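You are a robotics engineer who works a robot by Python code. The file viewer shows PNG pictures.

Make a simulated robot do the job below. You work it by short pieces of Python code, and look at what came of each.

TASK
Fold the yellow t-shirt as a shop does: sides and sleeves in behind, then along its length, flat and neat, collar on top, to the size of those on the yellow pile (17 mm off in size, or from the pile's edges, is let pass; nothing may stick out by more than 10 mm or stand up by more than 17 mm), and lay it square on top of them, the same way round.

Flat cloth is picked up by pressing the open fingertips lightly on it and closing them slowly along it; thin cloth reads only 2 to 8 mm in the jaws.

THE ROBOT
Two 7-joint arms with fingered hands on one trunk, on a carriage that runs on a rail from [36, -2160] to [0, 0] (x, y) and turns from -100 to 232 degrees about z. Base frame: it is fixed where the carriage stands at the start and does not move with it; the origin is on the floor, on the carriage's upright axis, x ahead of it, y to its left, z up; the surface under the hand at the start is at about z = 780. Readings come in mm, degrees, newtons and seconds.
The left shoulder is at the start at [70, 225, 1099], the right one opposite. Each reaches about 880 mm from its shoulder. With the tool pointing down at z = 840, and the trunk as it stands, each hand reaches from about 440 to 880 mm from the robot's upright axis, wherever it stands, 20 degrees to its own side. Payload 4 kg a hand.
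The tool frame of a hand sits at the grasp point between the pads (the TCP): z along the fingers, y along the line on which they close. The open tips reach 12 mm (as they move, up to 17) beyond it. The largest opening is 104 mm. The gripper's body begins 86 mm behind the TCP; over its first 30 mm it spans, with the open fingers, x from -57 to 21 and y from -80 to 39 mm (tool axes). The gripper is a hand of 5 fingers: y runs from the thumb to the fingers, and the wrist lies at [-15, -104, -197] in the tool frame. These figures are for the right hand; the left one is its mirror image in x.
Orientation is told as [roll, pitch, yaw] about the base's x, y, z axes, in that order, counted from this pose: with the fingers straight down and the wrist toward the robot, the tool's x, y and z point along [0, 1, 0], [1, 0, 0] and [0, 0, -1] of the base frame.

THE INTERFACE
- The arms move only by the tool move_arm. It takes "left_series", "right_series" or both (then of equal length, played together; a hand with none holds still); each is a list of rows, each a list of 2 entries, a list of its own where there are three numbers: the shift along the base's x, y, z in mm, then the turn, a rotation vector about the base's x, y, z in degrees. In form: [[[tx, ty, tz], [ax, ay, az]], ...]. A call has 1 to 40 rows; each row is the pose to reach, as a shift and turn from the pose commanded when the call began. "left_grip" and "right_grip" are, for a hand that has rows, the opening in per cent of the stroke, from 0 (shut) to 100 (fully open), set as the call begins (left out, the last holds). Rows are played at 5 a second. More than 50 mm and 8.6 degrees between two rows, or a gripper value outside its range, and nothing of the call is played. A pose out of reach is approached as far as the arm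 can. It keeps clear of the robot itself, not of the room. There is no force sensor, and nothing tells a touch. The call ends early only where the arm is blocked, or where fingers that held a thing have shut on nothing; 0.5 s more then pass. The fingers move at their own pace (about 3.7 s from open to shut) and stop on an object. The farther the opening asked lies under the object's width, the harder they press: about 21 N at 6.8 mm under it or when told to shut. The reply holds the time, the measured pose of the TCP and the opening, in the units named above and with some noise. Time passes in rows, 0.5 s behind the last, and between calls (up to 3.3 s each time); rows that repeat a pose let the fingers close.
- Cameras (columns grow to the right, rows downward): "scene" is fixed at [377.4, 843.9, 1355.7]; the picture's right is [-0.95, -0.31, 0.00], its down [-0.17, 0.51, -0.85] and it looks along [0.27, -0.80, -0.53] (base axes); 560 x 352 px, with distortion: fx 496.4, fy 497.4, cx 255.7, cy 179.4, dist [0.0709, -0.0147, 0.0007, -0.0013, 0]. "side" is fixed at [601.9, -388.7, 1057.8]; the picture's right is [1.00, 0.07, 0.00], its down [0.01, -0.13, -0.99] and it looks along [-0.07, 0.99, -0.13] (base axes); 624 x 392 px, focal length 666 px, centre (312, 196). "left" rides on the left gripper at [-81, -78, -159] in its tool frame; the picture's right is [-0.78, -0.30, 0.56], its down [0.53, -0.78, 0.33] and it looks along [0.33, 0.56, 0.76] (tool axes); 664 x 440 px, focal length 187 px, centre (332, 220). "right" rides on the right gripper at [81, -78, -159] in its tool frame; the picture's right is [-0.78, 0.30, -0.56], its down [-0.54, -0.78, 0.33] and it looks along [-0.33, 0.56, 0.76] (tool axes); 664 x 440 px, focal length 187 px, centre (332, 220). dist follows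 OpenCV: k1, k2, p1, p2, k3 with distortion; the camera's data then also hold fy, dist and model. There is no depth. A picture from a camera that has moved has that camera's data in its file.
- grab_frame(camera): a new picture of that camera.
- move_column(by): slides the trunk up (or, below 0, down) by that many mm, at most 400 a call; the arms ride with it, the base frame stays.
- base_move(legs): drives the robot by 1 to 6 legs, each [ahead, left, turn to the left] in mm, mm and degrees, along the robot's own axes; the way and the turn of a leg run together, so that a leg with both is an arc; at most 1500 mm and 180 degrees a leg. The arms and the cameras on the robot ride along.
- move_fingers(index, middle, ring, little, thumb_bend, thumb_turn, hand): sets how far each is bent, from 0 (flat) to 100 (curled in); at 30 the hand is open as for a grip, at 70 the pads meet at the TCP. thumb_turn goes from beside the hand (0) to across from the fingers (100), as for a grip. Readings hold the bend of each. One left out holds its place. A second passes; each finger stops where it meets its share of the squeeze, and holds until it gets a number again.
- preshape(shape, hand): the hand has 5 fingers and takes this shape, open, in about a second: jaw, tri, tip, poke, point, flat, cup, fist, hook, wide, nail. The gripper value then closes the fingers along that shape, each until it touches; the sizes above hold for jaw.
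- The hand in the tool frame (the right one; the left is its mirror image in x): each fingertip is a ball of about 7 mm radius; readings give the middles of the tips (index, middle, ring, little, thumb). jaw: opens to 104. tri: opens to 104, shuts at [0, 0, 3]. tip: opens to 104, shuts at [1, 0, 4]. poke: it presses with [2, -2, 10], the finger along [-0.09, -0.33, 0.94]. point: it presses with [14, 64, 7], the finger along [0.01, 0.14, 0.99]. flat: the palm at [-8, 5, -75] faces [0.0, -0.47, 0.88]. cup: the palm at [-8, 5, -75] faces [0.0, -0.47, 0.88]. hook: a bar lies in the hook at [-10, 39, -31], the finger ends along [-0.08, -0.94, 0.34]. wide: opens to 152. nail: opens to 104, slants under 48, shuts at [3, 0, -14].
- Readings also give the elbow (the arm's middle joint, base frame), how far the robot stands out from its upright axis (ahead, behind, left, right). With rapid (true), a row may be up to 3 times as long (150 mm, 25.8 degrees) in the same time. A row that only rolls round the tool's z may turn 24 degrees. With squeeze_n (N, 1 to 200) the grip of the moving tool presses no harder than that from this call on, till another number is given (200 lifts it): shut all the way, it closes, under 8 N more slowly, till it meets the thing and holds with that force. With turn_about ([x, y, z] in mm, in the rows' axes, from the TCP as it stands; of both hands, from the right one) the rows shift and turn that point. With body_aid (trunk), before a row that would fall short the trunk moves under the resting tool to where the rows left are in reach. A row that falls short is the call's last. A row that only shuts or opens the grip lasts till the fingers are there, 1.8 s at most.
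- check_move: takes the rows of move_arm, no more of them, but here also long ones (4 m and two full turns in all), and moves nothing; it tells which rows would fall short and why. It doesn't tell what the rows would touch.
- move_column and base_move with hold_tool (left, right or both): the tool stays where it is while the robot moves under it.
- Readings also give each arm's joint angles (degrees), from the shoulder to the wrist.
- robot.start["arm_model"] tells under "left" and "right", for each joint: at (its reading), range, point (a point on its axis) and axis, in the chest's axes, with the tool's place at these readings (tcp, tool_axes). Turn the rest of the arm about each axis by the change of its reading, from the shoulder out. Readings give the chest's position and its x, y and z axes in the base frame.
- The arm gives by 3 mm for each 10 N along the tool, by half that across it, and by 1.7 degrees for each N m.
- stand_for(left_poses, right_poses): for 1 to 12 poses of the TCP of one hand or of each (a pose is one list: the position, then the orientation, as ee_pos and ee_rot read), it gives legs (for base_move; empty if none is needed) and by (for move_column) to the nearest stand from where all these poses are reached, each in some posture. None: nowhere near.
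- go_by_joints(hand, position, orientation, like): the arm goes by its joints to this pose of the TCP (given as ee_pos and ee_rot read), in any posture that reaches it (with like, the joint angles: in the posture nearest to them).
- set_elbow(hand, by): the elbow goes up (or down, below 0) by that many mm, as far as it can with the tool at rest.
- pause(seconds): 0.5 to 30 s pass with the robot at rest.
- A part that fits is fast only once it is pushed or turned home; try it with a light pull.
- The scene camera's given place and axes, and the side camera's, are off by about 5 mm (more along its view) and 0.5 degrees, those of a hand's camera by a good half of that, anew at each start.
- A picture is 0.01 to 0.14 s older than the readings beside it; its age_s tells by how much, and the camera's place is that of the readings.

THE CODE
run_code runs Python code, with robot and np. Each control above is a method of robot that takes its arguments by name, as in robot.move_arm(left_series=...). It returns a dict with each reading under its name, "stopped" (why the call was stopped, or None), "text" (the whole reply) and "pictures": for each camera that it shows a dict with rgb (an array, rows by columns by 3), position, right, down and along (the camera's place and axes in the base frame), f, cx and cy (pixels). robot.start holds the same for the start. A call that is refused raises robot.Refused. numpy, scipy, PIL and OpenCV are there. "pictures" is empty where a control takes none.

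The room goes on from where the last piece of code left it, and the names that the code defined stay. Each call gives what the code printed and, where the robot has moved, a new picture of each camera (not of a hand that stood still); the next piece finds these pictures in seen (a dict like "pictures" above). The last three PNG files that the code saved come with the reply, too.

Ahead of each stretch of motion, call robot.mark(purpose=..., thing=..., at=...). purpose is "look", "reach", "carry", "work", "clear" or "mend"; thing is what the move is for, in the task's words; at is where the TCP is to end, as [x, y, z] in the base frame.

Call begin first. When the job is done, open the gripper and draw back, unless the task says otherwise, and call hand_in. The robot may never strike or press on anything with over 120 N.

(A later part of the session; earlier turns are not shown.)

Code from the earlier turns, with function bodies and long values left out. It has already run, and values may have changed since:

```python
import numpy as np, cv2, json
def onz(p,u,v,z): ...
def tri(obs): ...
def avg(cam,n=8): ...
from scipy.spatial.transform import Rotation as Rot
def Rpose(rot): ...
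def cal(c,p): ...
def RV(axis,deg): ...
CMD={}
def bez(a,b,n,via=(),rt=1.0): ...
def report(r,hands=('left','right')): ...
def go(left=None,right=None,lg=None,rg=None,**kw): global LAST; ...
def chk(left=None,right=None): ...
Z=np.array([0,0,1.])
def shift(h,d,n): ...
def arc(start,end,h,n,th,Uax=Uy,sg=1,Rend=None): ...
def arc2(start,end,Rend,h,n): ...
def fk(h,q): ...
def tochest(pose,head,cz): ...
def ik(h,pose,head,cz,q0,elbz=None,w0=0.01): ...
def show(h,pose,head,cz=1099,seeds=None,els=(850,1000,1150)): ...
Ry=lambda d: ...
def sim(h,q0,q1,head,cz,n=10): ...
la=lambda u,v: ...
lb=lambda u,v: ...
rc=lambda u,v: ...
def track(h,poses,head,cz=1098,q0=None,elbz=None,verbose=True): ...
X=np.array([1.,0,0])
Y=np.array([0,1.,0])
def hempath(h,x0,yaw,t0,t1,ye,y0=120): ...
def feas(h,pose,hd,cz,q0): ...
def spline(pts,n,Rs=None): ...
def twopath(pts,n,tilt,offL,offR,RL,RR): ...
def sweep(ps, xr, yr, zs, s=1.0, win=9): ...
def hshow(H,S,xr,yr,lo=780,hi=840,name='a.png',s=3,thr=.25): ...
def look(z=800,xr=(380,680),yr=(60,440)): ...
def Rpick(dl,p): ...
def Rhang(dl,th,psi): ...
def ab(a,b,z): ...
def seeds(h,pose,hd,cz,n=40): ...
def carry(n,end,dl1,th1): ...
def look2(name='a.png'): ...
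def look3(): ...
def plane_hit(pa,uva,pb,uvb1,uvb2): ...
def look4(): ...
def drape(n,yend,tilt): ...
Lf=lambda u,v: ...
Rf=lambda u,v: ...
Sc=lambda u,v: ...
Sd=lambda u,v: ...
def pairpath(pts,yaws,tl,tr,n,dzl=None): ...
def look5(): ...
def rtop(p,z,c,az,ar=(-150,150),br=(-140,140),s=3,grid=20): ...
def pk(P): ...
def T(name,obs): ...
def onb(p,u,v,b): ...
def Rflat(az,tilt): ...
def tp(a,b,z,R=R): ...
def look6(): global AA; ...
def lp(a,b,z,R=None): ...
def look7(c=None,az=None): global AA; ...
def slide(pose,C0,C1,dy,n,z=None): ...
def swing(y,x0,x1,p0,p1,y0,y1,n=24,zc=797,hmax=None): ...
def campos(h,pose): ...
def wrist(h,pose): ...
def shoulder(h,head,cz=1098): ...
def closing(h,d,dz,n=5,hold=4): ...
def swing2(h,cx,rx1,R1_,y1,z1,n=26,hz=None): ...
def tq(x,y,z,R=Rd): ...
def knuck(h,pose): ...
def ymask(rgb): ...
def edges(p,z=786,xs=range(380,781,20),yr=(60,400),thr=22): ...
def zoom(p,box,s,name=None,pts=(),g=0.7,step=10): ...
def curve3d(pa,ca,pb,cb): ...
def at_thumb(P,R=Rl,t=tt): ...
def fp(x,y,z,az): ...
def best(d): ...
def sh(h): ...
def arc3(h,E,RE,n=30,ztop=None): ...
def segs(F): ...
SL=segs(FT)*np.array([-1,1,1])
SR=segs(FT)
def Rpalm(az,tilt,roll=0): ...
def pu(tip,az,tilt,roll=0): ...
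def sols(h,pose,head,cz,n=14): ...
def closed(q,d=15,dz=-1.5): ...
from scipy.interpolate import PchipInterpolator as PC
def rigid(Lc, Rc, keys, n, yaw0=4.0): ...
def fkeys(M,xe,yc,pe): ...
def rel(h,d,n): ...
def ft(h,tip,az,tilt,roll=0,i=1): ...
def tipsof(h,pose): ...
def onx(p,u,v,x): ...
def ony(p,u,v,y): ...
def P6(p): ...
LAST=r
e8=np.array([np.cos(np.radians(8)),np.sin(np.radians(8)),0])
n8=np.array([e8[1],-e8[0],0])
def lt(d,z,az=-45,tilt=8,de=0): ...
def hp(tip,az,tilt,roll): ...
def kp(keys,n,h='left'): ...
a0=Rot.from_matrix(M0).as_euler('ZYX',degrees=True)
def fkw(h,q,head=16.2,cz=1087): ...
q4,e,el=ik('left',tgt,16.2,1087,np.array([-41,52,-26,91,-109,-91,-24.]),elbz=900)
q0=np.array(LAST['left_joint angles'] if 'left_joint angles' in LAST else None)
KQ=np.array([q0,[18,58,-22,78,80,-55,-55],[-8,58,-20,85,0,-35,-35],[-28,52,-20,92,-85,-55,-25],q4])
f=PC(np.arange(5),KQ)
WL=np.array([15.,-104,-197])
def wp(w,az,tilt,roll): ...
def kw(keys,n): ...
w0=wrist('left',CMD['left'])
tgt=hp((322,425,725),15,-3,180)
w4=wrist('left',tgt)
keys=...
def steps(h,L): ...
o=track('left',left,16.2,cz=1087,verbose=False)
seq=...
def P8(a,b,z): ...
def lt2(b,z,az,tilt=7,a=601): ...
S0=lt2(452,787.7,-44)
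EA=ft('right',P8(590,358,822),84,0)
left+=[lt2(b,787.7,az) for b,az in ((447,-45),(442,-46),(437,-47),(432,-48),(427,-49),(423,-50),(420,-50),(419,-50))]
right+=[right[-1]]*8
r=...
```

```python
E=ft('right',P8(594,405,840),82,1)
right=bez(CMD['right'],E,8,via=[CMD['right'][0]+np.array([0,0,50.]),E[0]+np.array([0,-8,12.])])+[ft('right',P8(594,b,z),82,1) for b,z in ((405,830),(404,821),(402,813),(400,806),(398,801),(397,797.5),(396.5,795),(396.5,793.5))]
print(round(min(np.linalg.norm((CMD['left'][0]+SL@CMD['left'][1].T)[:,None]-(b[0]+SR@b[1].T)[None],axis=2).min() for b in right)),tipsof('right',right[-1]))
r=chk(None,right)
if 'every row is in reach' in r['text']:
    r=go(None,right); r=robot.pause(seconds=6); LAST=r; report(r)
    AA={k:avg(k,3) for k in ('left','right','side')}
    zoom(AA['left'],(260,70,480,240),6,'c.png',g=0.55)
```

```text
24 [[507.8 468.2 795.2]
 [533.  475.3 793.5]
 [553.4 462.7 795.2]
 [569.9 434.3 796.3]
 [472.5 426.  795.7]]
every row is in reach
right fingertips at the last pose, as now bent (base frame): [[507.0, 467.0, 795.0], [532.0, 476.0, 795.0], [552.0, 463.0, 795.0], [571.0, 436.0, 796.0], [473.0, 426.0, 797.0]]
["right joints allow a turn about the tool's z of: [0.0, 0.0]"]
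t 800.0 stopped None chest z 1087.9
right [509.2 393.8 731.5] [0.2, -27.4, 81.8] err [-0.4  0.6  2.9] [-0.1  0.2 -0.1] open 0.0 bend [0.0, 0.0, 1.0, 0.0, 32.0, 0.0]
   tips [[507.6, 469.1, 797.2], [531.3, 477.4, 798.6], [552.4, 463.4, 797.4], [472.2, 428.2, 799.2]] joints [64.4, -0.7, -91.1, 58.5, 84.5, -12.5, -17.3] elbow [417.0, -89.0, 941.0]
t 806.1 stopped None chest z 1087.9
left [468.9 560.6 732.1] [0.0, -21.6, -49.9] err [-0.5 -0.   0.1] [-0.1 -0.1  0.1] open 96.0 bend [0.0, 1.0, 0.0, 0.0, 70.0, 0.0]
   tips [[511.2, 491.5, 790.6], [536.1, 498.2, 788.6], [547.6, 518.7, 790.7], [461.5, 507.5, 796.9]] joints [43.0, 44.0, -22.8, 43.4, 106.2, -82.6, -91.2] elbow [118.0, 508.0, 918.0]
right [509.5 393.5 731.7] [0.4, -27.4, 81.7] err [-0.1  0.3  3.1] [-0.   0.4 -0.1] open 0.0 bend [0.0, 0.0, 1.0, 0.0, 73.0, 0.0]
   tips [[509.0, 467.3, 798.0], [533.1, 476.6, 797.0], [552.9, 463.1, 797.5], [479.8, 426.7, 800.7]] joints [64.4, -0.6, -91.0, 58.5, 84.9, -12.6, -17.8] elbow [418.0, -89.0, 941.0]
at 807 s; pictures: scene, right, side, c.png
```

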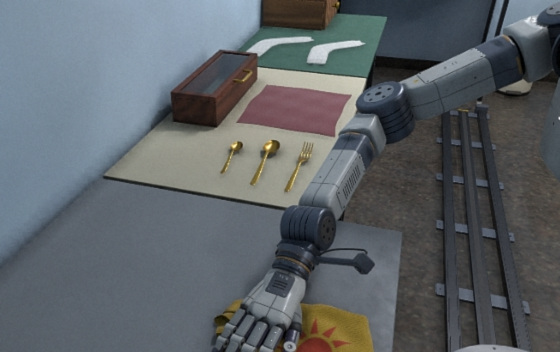

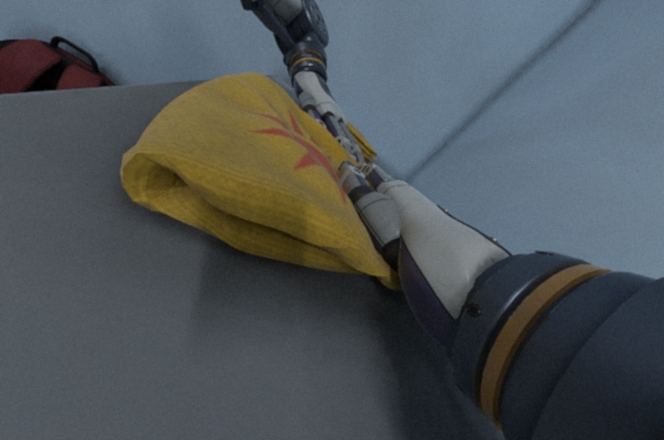

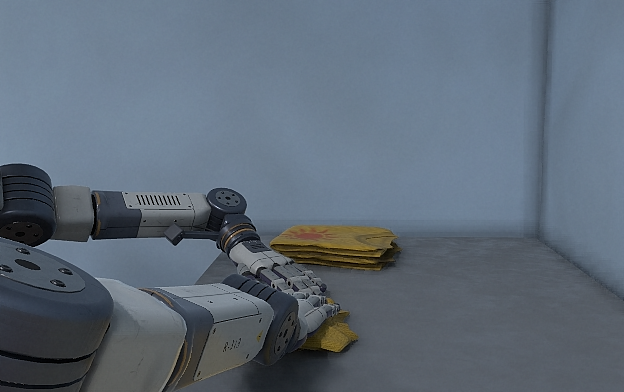

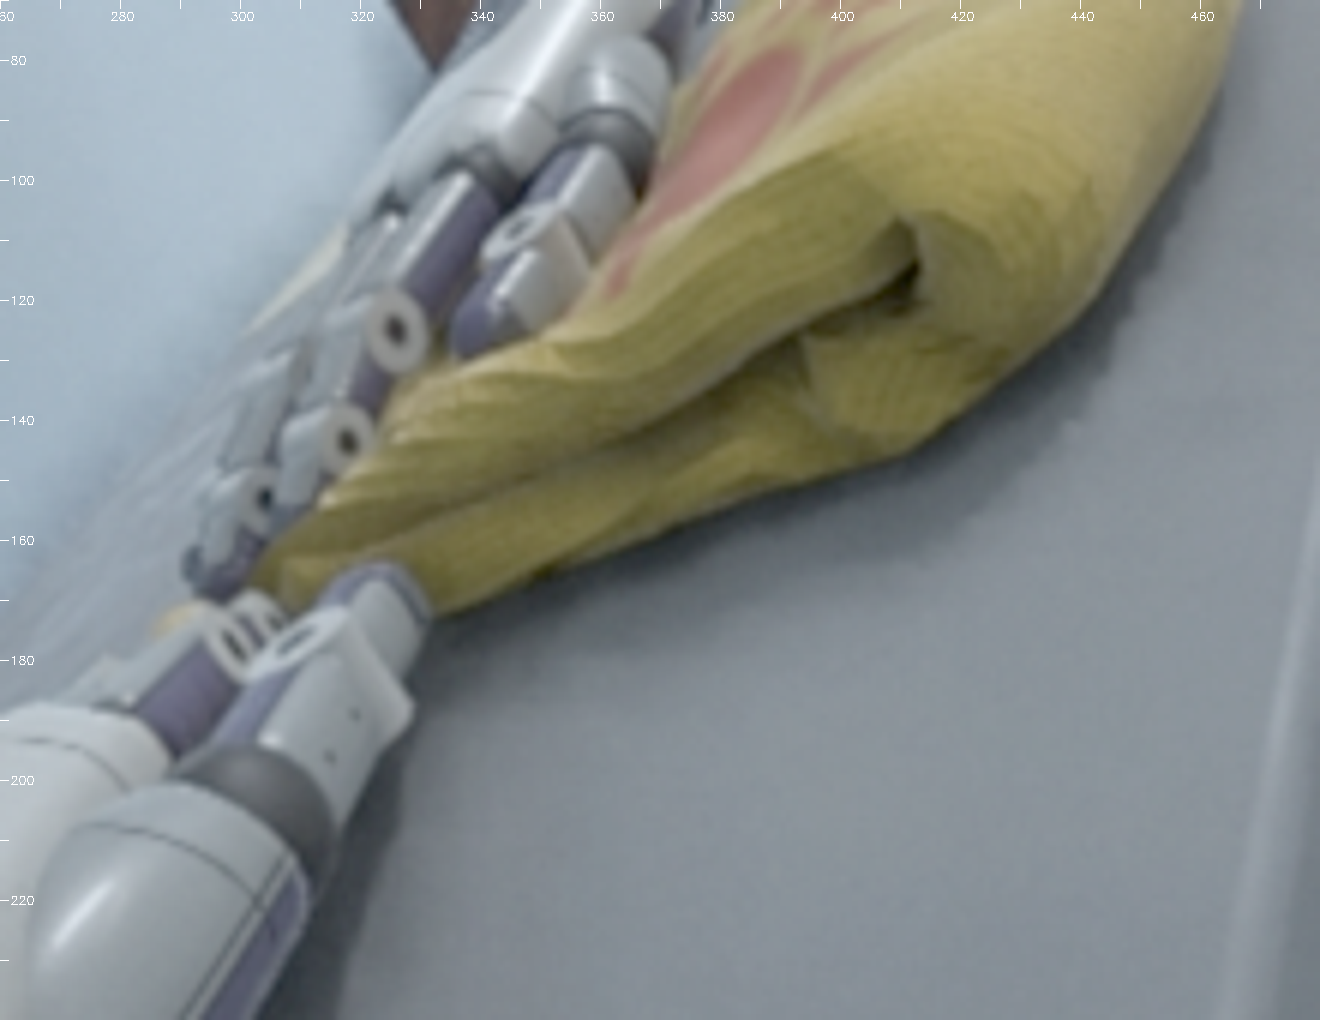

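```python
L1=[lt2(b,z,az) for b,z,az in ((423,788,-50),(432,790,-48),(442,798,-46))]
VL=(np.array([490,520,865.]),Rpose([2,-13,-54])); VR=(np.array([540,265,860.]),Rpose([0,-16,66]))
left=L1+bez(L1[-1],VL,10,via=[L1[-1][0]+np.array([0,5,80.])])
right=[CMD['right']]*2+bez(CMD['right'],VR,11,via=[CMD['right'][0]+np.array([0,0,85.])])
print(round(min(np.linalg.norm((a[0]+SL@a[1].T)[:,None]-(b[0]+SR@b[1].T)[None],axis=2).min() for a,b in zip(left,right))))
r=chk(left,right)
if 'every row is in reach' in r['text']:
    robot.mark(purpose='reach',thing='right hem edge of the folded yellow t-shirt',at=[430,205,735])
    r=go(left,right)
    AA={k:avg(k,6) for k in ('left','right','scene','side')}
    zoom(AA['left'],(325,95,570,285),5,'a.png',g=0.6); zoom(AA['right'],(65,85,320,260),5,'b.png',g=0.6)
    zoom(AA['side'],(150,270,390,375),6,'c.png',g=0.6)
```

```text
27
every row is in reach
left fingertips at the last pose, as now bent (base frame): [[531.0, 440.0, 911.0], [556.0, 446.0, 908.0], [568.0, 466.0, 911.0], [571.0, 499.0, 920.0], [483.0, 459.0, 922.0]]
right fingertips at the last pose, as now bent (base frame): [[564.0, 347.0, 911.0], [589.0, 348.0, 909.0], [605.0, 330.0, 911.0], [616.0, 300.0, 916.0], [525.0, 317.0, 922.0]]
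["left joints allow a turn about the tool's z of: [60.0, -240.0]", "right joints allow a turn about the tool's z of: [160.0, -120.0]"]
t 809.6 stopped None chest z 1086.8
left [489.7 520.  865.3] [2.1, -13.0, -54.0] err [-0.3  0.   0.3] [ 0.1 -0.1  0. ] open 0.0 bend [1.0, 1.0, 0.0, 0.0, 70.0, 0.0]
   tips [[531.4, 443.1, 906.4], [556.0, 446.6, 907.9], [568.9, 465.9, 912.0], [482.8, 458.7, 922.5]] joints [52.0, 49.2, -27.9, 65.5, 100.3, -85.5, -67.9] elbow [119.0, 530.0, 960.0]
right [539.3 264.8 860.1] [-0.1, -16.0, 65.9] err [-0.7 -0.2  0.1] [-0.  -0.1 -0.1] open 0.0 bend [0.0, 1.0, 1.0, 0.0, 32.0, 0.0]
   tips [[564.2, 348.7, 911.1], [588.9, 348.3, 909.1], [604.5, 330.5, 910.1], [518.7, 318.1, 920.7]] joints [71.4, 19.1, -77.2, 93.4, 49.8, -48.6, 28.9] elbow [455.0, -199.0, 986.0]
at 810 s; pictures: scene, right, left, side, a.png, b.png, c.png
```

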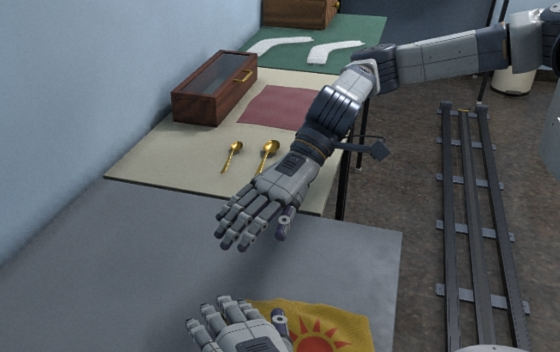

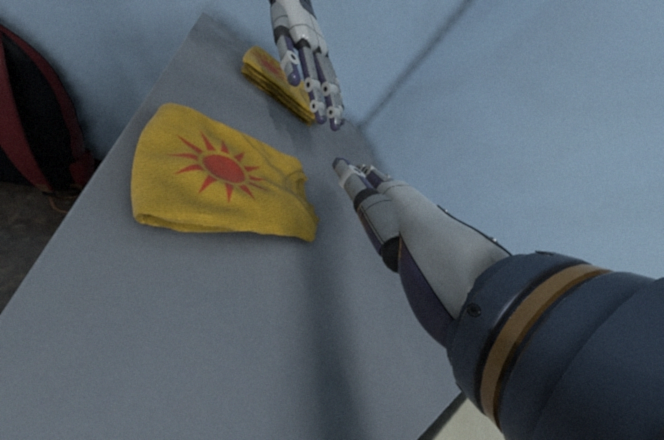

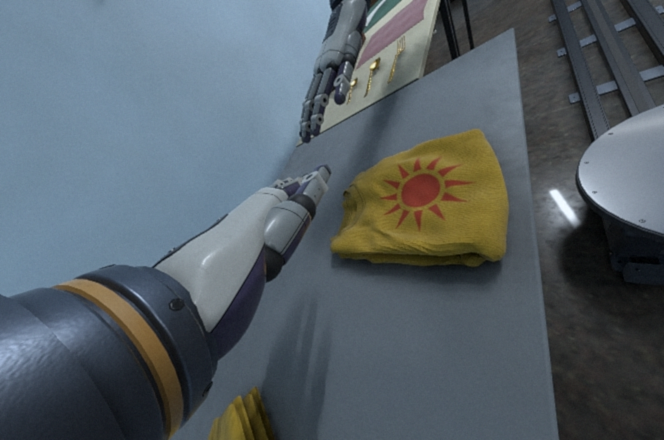

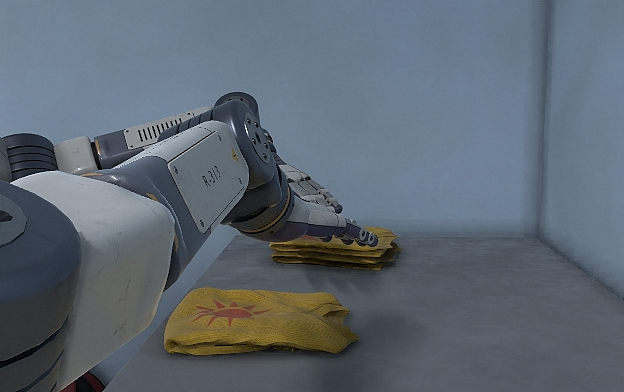

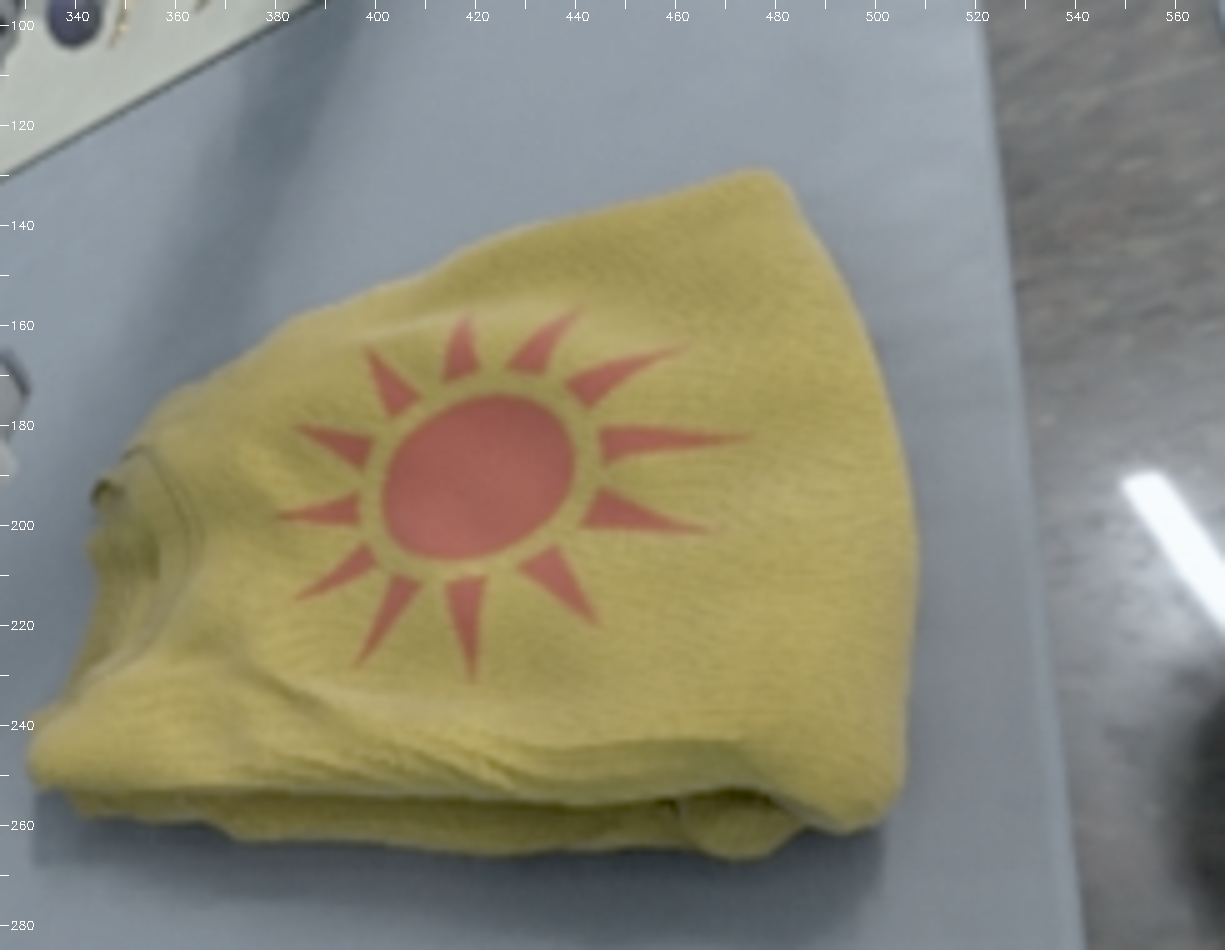

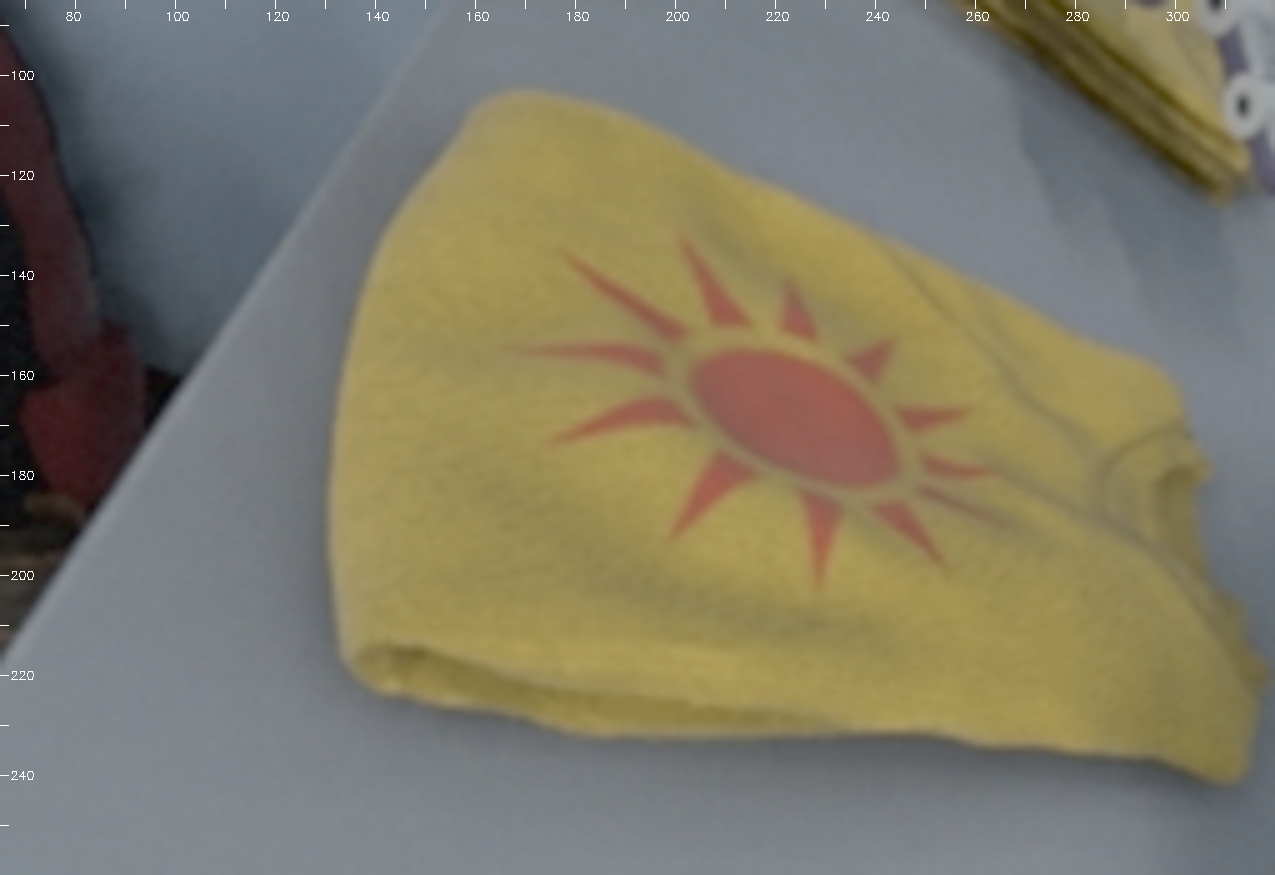

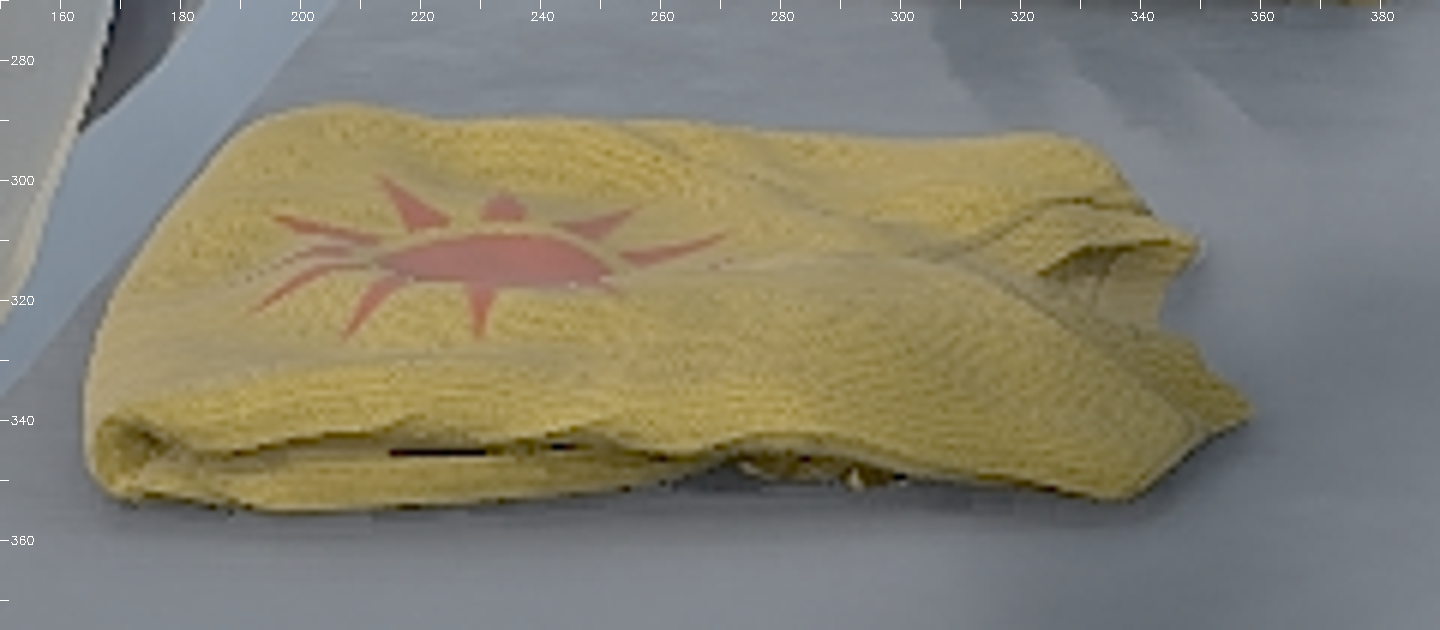

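```python
pl,pr,ps,pd=[cal(c,AA[c]) for c in('left','right','scene','side')]
P={'ray r3':[(pl,397,164),(pr,254,199)],'ray right':[(pl,418,157),(pr,229,203),(pd,230,327)],'ray r2':[(pl,441,156),(pr,198,194),(pd,207,326)],'ray r4':[(pl,383,179),(pr,267,191)],'ray collar':[(pl,379,198),(pr,267,179)],'ray nose':[(pl,476,182),(pr,165,155)],'ray left':[(pl,419,232),(pr,222,140),(pd,234,302)],
'left collar tip':[(pr,307,179),(pd,350,311)],'right collar tip':[(pr,319,220),(pd,359,339)],'right shoulder':[(pr,311,242),(pd,338,353)],'left shoulder':[(pl,330,250),(pr,298,160),(pd,332,295)],'nose right':[(pr,141,223),(pd,170,352)]}
Q={}
for k,v in P.items():
    q,e=tri(v); Q[k]=q; print(k,q.round(1),[np.round(np.linalg.norm(x),1) for x in e])
Lh=[onz(pl,*uv,787) for uv in [(340,258),(360,259),(375,263),(425,266),(473,267)]]
Lt=[onz(pl,*uv,z) for uv,z in [((333,253),797),((370,253),800),((410,254),801),((440,256),801),((493,262),797)]]
Rh=[onz(pr,*uv,786) for uv in [(141,224),(160,227),(185,232),(210,233),(232,232)]]
Rt=[onz(pr,*uv,z) for uv,z in [((160,218),798),((190,224),798),((230,230),797),((270,234),793),((295,236),790),((311,242),784)]]
N=[onz(pl,*uv,792) for uv in [(504,256),(507,230),(508,205),(501,172),(492,149),(481,131)]]
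for ang in (4,5.5,7):
    A2=RV(Z,-ang); f=lambda L:[(A2@p)[:2].round().astype(int).tolist() for p in L]
    print('ang',ang,'\n Lh',f(Lh),'\n Lt',f(Lt),'\n Rh',f(Rh),'\n Rt',f(Rt),'\n N',f(N),'\n tips',f([Q['left collar tip'],Q['right collar tip'],Q['left shoulder'],Q['right shoulder']]))
print(onz(pd,200,355,783),onz(pd,250,351.5,783))
H,S=sweep([pl,pr],(350,610),(290,530),np.arange(785,826,1.5),s=1.5,win=13)
hshow(H,S,(350,610),(290,530),name='c.png',s=3.5)
```

```text
ray r3 [478.4 352.8 812.2] [np.float64(1.4), np.float64(1.7)]
ray right [452.5 342.  805.3] [np.float64(1.4), np.float64(1.3), np.float64(0.4)]
ray r2 [423.5 347.3 802.6] [np.float64(1.6), np.float64(2.5), np.float64(0.9)]
ray r4 [496.1 375.4 810.6] [np.float64(1.6), np.float64(1.8)]
ray collar [498.6 405.5 804.7] [np.float64(1.4), np.float64(1.4)]
ray nose [386.3 393.9 796.3] [np.float64(1.4), np.float64(1.5)]
ray left [435.1 457.7 799.7] [np.float64(2.1), np.float64(1.3), np.float64(0.4)]
left collar tip [588.6 468.6 786. ] [np.float64(0.4), np.float64(0.6)]
right collar tip [601.3 373.2 782.3] [np.float64(0.1), np.float64(0.1)]
right shoulder [577.2 325.4 781.9] [np.float64(0.8), np.float64(1.1)]
left shoulder [563.4 492.9 801.9] [np.float64(1.5), np.float64(1.2), np.float64(0.6)]
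nose right [388.2 311.7 784.5] [np.float64(1.7), np.float64(1.0)]
ang 4 
 Lh [[589, 458], [551, 458], [526, 462], [463, 462], [421, 460]] 
 Lt [[596, 454], [528, 454], [475, 454], [445, 455], [405, 457]] 
 Rh [[408, 282], [421, 281], [440, 278], [461, 279], [483, 284]] 
 Rt [[420, 283], [442, 280], [478, 279], [525, 282], [564, 286], [595, 282]] 
 N [[398, 450], [394, 424], [391, 398], [393, 355], [398, 319], [407, 282]] 
 tips [[620, 426], [626, 330], [596, 452], [598, 284]]
ang 5.5 
 Lh [[600, 443], [563, 444], [538, 449], [475, 450], [433, 448]] 
 Lt [[608, 439], [539, 440], [487, 441], [457, 443], [417, 447]] 
 Rh [[416, 271], [428, 269], [447, 266], [468, 267], [490, 271]] 
 Rt [[427, 272], [449, 268], [485, 266], [532, 269], [571, 271], [603, 267]] 
 N [[409, 439], [405, 414], [401, 387], [402, 345], [406, 308], [414, 272]] 
 tips [[631, 410], [634, 314], [608, 437], [606, 269]]
ang 7 
 Lh [[612, 427], [574, 429], [549, 434], [487, 437], [444, 437]] 
 Lt [[619, 423], [551, 425], [498, 428], [468, 431], [429, 435]] 
 Rh [[422, 260], [435, 258], [454, 254], [475, 255], [497, 258]] 
 Rt [[434, 260], [456, 257], [492, 254], [539, 255], [578, 256], [609, 251]] 
 N [[421, 428], [416, 403], [411, 377], [411, 334], [414, 298], [421, 261]] 
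 tips [[641, 393], [642, 297], [619, 421], [613, 253]]
[424.19657481 309.25794197 783.        ] [478.30553858 323.37159024 783.        ]
at 810 s; pictures: c.png
```

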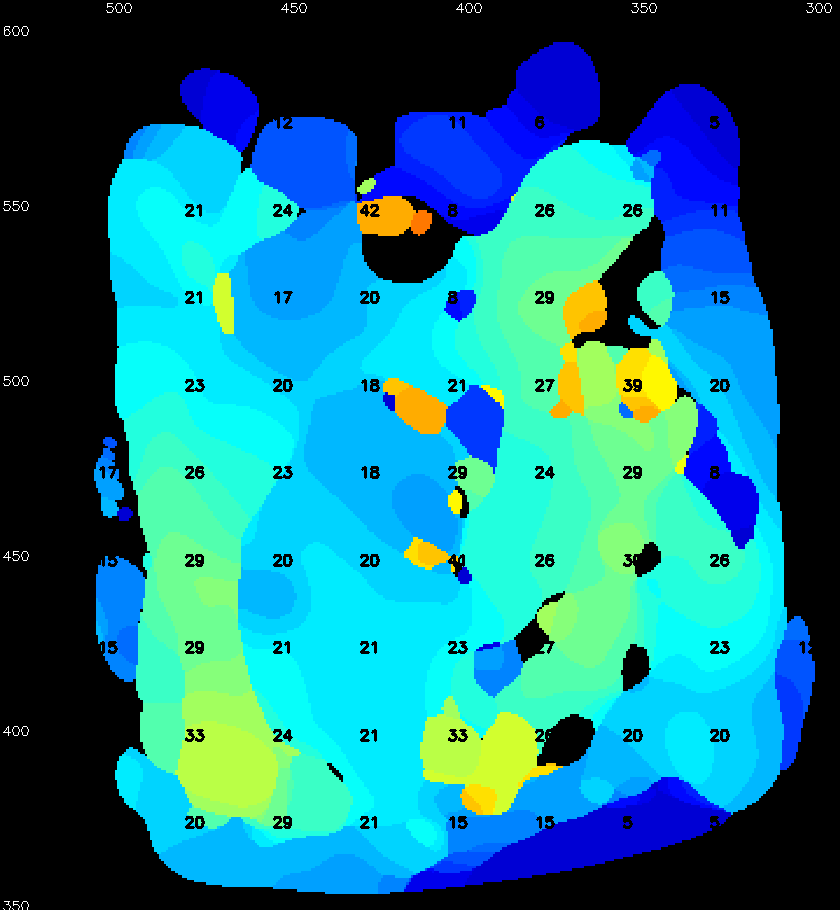

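```python
e4=np.array([np.cos(np.radians(4.5)),np.sin(np.radians(4.5)),0]); b4=np.array([-e4[1],e4[0],0])
def P4(a,b,z): return e4*a+b4*b+Z*z
def lt3(b,z=787.7,az=-35.5,tilt=3.5,a=533): return ft('left',P4(a,b,z),az,tilt)
S0=lt3(486)
left=bez(CMD['left'],S0,13,via=[S0[0]+np.array([5,10,70.])],rt=0.8)
EA=ft('right',P4(488,385,824),84,0)
right=bez(CMD['right'],EA,8,via=[EA[0]+np.array([0,-10,45.])])+[ft('right',P4(488,385,z),84,0) for z in (813,805,799,796,795)]
left+=[lt3(b) for b in (481,475,469,464,459,456,454)]
right+=[right[-1]]*7
print((RV(Z,-4.5)@tipsof('left',left[-1]).T).T.round(),steps('left',left),steps('right',right))
print(round(min(np.linalg.norm((a[0]+SL@a[1].T)[:,None]-(b[0]+SR@b[1].T)[None],axis=2).min() for a,b in zip(left,right))))
E=ft('right',P4(488,428,838),84,1)
right2=bez(right[-1],E,8,via=[right[-1][0]+np.array([0,0,50.]),E[0]+np.array([0,-8,12.])])+[ft('right',P4(488,b,z),84,1) for b,z in ((428,829),(427.5,820),(426,812),(425,805),(424,800.5),(423.5,797),(423,795),(423,793.5))]
print(round(min(np.linalg.norm((left[-1][0]+SL@left[-1][1].T)[:,None]-(b[0]+SR@b[1].T)[None],axis=2).min() for b in right2)),(RV(Z,-4.5)@tipsof('right',right2[-1]).T).T.round())
r=chk(left+[left[-1]]*16,right+right2)
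if 'every row is in reach' in r['text']:
    robot.mark(purpose='work',thing='tuck in the left hem edge of the folded yellow t-shirt',at=[float(v) for v in left[-1][0].round()])
    r=go(left+[left[-1]]*16,right+right2); r=robot.pause(seconds=6); LAST=r; report(r)
    AA={k:avg(k,3) for k in ('left','right','side')}
    zoom(AA['left'],(260,40,480,240),5,'c.png',g=0.55)
```

```text
[[510. 442. 790.]
 [533. 454. 788.]
 [540. 477. 790.]
 [533. 509. 792.]
 [455. 450. 792.]] (np.float64(16.7), np.float64(2.6)) (np.float64(30.1), np.float64(3.4))
61
29 [[462. 417. 795.]
 [488. 423. 793.]
 [508. 410. 795.]
 [523. 380. 796.]
 [425. 376. 796.]]
every row is in reach
left fingertips at the last pose, as now bent (base frame): [[473.0, 482.0, 785.0], [495.0, 493.0, 789.0], [501.0, 517.0, 790.0], [493.0, 549.0, 792.0], [420.0, 484.0, 793.0]]
right fingertips at the last pose, as now bent (base frame): [[428.0, 452.0, 796.0], [452.0, 460.0, 796.0], [473.0, 448.0, 795.0], [492.0, 422.0, 796.0], [395.0, 409.0, 797.0]]
["left joints allow a turn about the tool's z of: [110.0, -40.0]", "right joints allow a turn about the tool's z of: [40.0, -10.0]"]
t 817.3 stopped None chest z 1086.7
left [417.6 535.7 726.6] [-0.3, -24.8, -35.4] err [-0.2  0.2  0. ] [-0.1  0.3 -0. ] open 0.0 bend [0.0, 1.0, 0.0, 0.0, 70.0, 0.0]
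   tips [[473.6, 482.2, 789.7], [495.7, 494.1, 788.0], [501.6, 516.9, 789.5], [420.8, 484.8, 793.4]] joints [13.9, 54.9, -12.2, 75.0, 115.8, -59.1, -77.3] elbow [-8.0, 519.0, 898.0]
right [432.5 377.6 730.2] [0.2, -27.5, 84.0] err [-0.2  0.5  1.6] [0.  0.2 0.1] open 0.0 bend [0.0, 0.0, 0.0, 1.0, 71.0, 0.0]
   tips [[429.0, 453.2, 797.5], [452.6, 461.8, 797.2], [472.9, 448.7, 796.3], [395.2, 408.9, 797.8]] joints [59.1, 4.5, -88.9, 76.7, 42.6, -18.3, 19.4] elbow [412.0, -122.0, 912.0]
t 823.3 stopped None chest z 1086.7
left [417.6 535.7 726.7] [-0.3, -24.8, -35.4] err [-0.2  0.2  0.1] [-0.1  0.3 -0. ] open 0.0 bend [0.0, 1.0, 0.0, 0.0, 70.0, 0.0]
   tips [[473.6, 482.2, 789.8], [495.7, 494.1, 788.1], [501.6, 516.9, 789.6], [420.8, 484.8, 793.5]] joints [13.9, 54.9, -12.2, 75.0, 115.8, -59.1, -77.3] elbow [-8.0, 519.0, 898.0]
right [432.4 377.6 730.2] [0.1, -27.6, 84.1] err [-0.3  0.5  1.6] [0.1 0.1 0.1] open 0.0 bend [0.0, 0.0, 0.0, 1.0, 72.0, 0.0]
   tips [[428.3, 452.5, 795.6], [452.4, 460.8, 797.0], [473.2, 449.8, 797.2], [399.2, 410.6, 798.3]] joints [59.0, 4.5, -88.9, 76.7, 42.6, -18.2, 19.4] elbow [412.0, -122.0, 912.0]
at 823 s; pictures: scene, right, left, side, c.png
```

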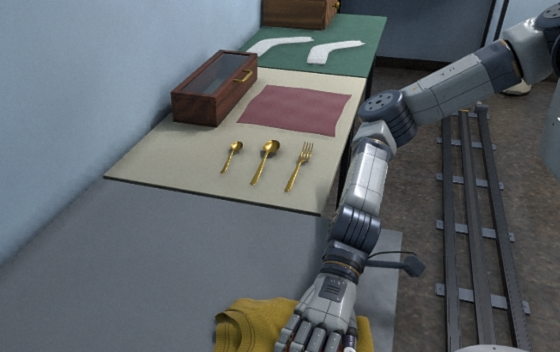

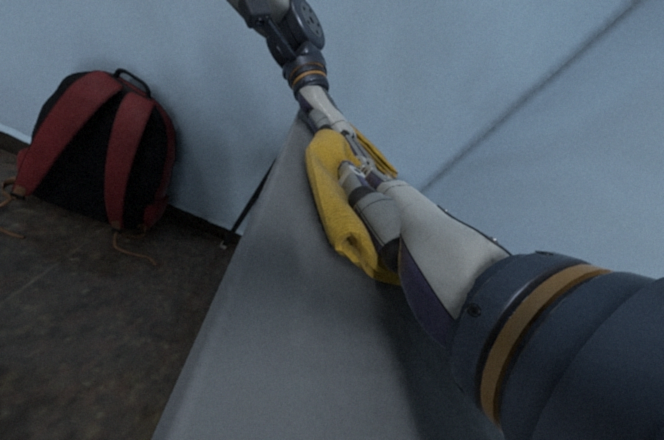

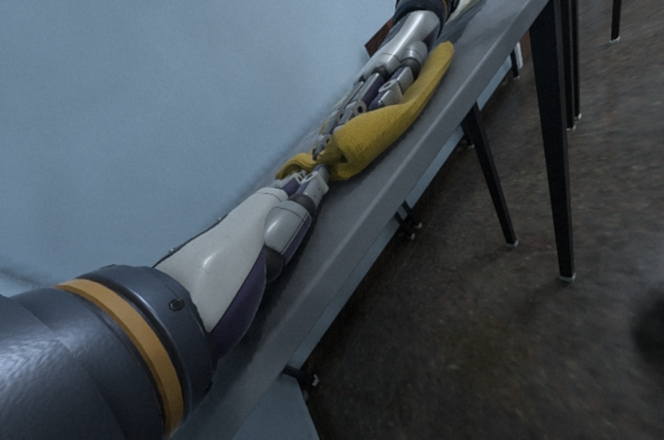

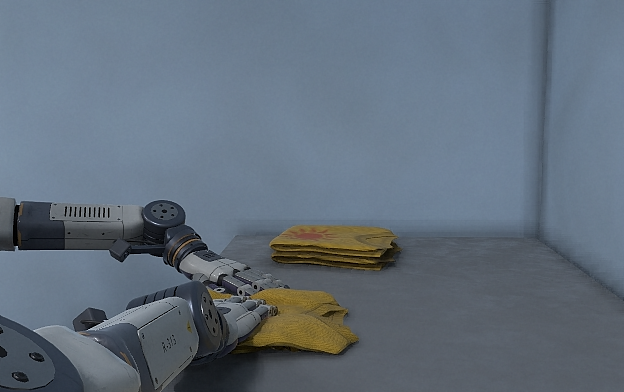

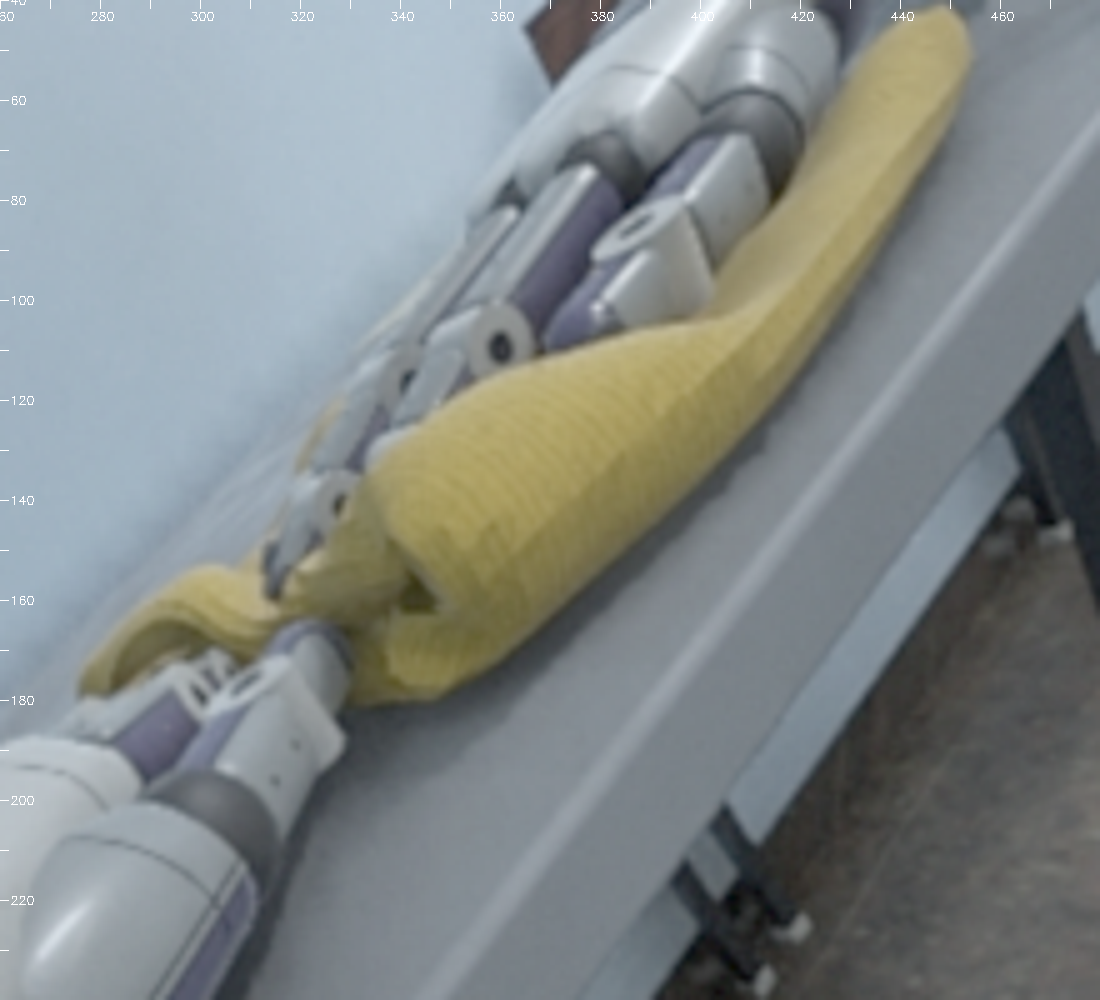

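```python
L1=[lt3(b,z) for b,z in ((458,788),(467,791),(476,802))]
EL=ft('left',P4(432,428,832),-42,3)
left=L1+bez(L1[-1],EL,9,via=[L1[-1][0]+np.array([-10,5,50.]),EL[0]+np.array([0,10,18.])])+[ft('left',P4(432,b,z),-42,3) for b,z in ((427,822),(426,813),(425,806),(424,801),(423,797.5),(423,795.5))]
ER=ft('right',P4(584,418,830),86,0)
right=[CMD['right']]*1+bez(CMD['right'],ER,11,via=[CMD['right'][0]+np.array([0,0,60.]),ER[0]+np.array([0,0,20.])])+[ft('right',P4(584,418,z),86,0) for z in (820,811,804,799,796,794)]
print(steps('left',left),steps('right',right),round(min(np.linalg.norm((a[0]+SL@a[1].T)[:,None]-(b[0]+SR@b[1].T)[None],axis=2).min() for a,b in zip(left,right))))
r=chk(left,right)
if 'every row is in reach' in r['text']:
    robot.mark(purpose='work',thing='folded yellow t-shirt (press it flat)',at=[float(v) for v in left[-1][0].round()])
    r=go(left,right); r=robot.pause(seconds=5); LAST=r
    VL=(np.array([440,520,880.]),Rpose([2,-12,-46]))
    left=bez(CMD['left'],VL,10,via=[CMD['left'][0]+np.array([0,0,90.])])
    robot.mark(purpose='reach',thing='underside of the folded yellow t-shirt, at the table edge',at=[240,415,790])
    r=go(left,None)
    AA={k:avg(k,5) for k in ('left','right','scene','side')}
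    zoom(AA['left'],(290,95,500,290),6,'a.png',g=0.6); zoom(AA['right'],(90,60,410,310),4,'b.png',g=0.6)
```

```text
(np.float64(20.3), np.float64(0.9)) (np.float64(17.0), np.float64(0.3)) 32
every row is in reach
left fingertips at the last pose, as now bent (base frame): [[373.0, 445.0, 797.0], [397.0, 454.0, 796.0], [405.0, 477.0, 797.0], [401.0, 510.0, 800.0], [321.0, 454.0, 801.0]]
right fingertips at the last pose, as now bent (base frame): [[525.0, 453.0, 795.0], [548.0, 463.0, 796.0], [570.0, 452.0, 796.0], [590.0, 424.0, 797.0], [498.0, 411.0, 797.0]]
["left joints allow a turn about the tool's z of: [120.0, -50.0]", "right joints allow a turn about the tool's z of: [10.0, -30.0]"]
t 827.3 stopped None chest z 1086.8
left [324.3 504.9 734.3] [0.1, -25.5, -41.9] err [-0.8 -0.   0.7] [ 0.1 -0.1  0.1] open 0.0 bend [0.0, 0.0, 0.0, 0.0, 70.0, 0.0]
   tips [[374.2, 444.5, 798.7], [396.8, 454.3, 797.8], [404.9, 477.1, 798.4], [321.0, 454.2, 801.3]] joints [-12.1, 61.1, 4.4, 89.6, 124.5, -60.0, -83.7] elbow [-92.0, 518.0, 923.0]
right [531.6 380.  730.9] [0.2, -28.3, 85.9] err [-0.2 -0.1  3.3] [-0.2  0.2 -0. ] open 0.0 bend [0.0, 0.0, 0.0, 1.0, 71.0, 0.0]
   tips [[525.2, 454.0, 797.2], [549.2, 463.2, 794.2], [570.1, 452.7, 798.8], [494.2, 410.7, 799.9]] joints [81.9, -5.7, -127.3, 53.0, 50.4, 15.0, 50.0] elbow [435.0, -57.0, 1027.0]
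["left joints allow a turn about the tool's z of: [120.0, -210.0]"]
t 835.7 stopped None chest z 1086.3
left [439.4 520.1 879.5] [1.9, -12.0, -45.9] err [-0.6  0.1 -0.5] [-0.1  0.1  0.1] open 0.0 bend [0.0, 0.0, 0.0, 0.0, 70.0, 0.0]
   tips [[493.5, 446.5, 923.7], [516.6, 454.4, 920.0], [524.8, 478.1, 923.9], [442.0, 457.9, 936.0]] joints [40.5, 60.1, -22.6, 82.7, 103.4, -77.4, -55.9] elbow [48.1, 551.0, 964.0]
at 836 s; pictures: scene, right, left, side, a.png, b.png
```

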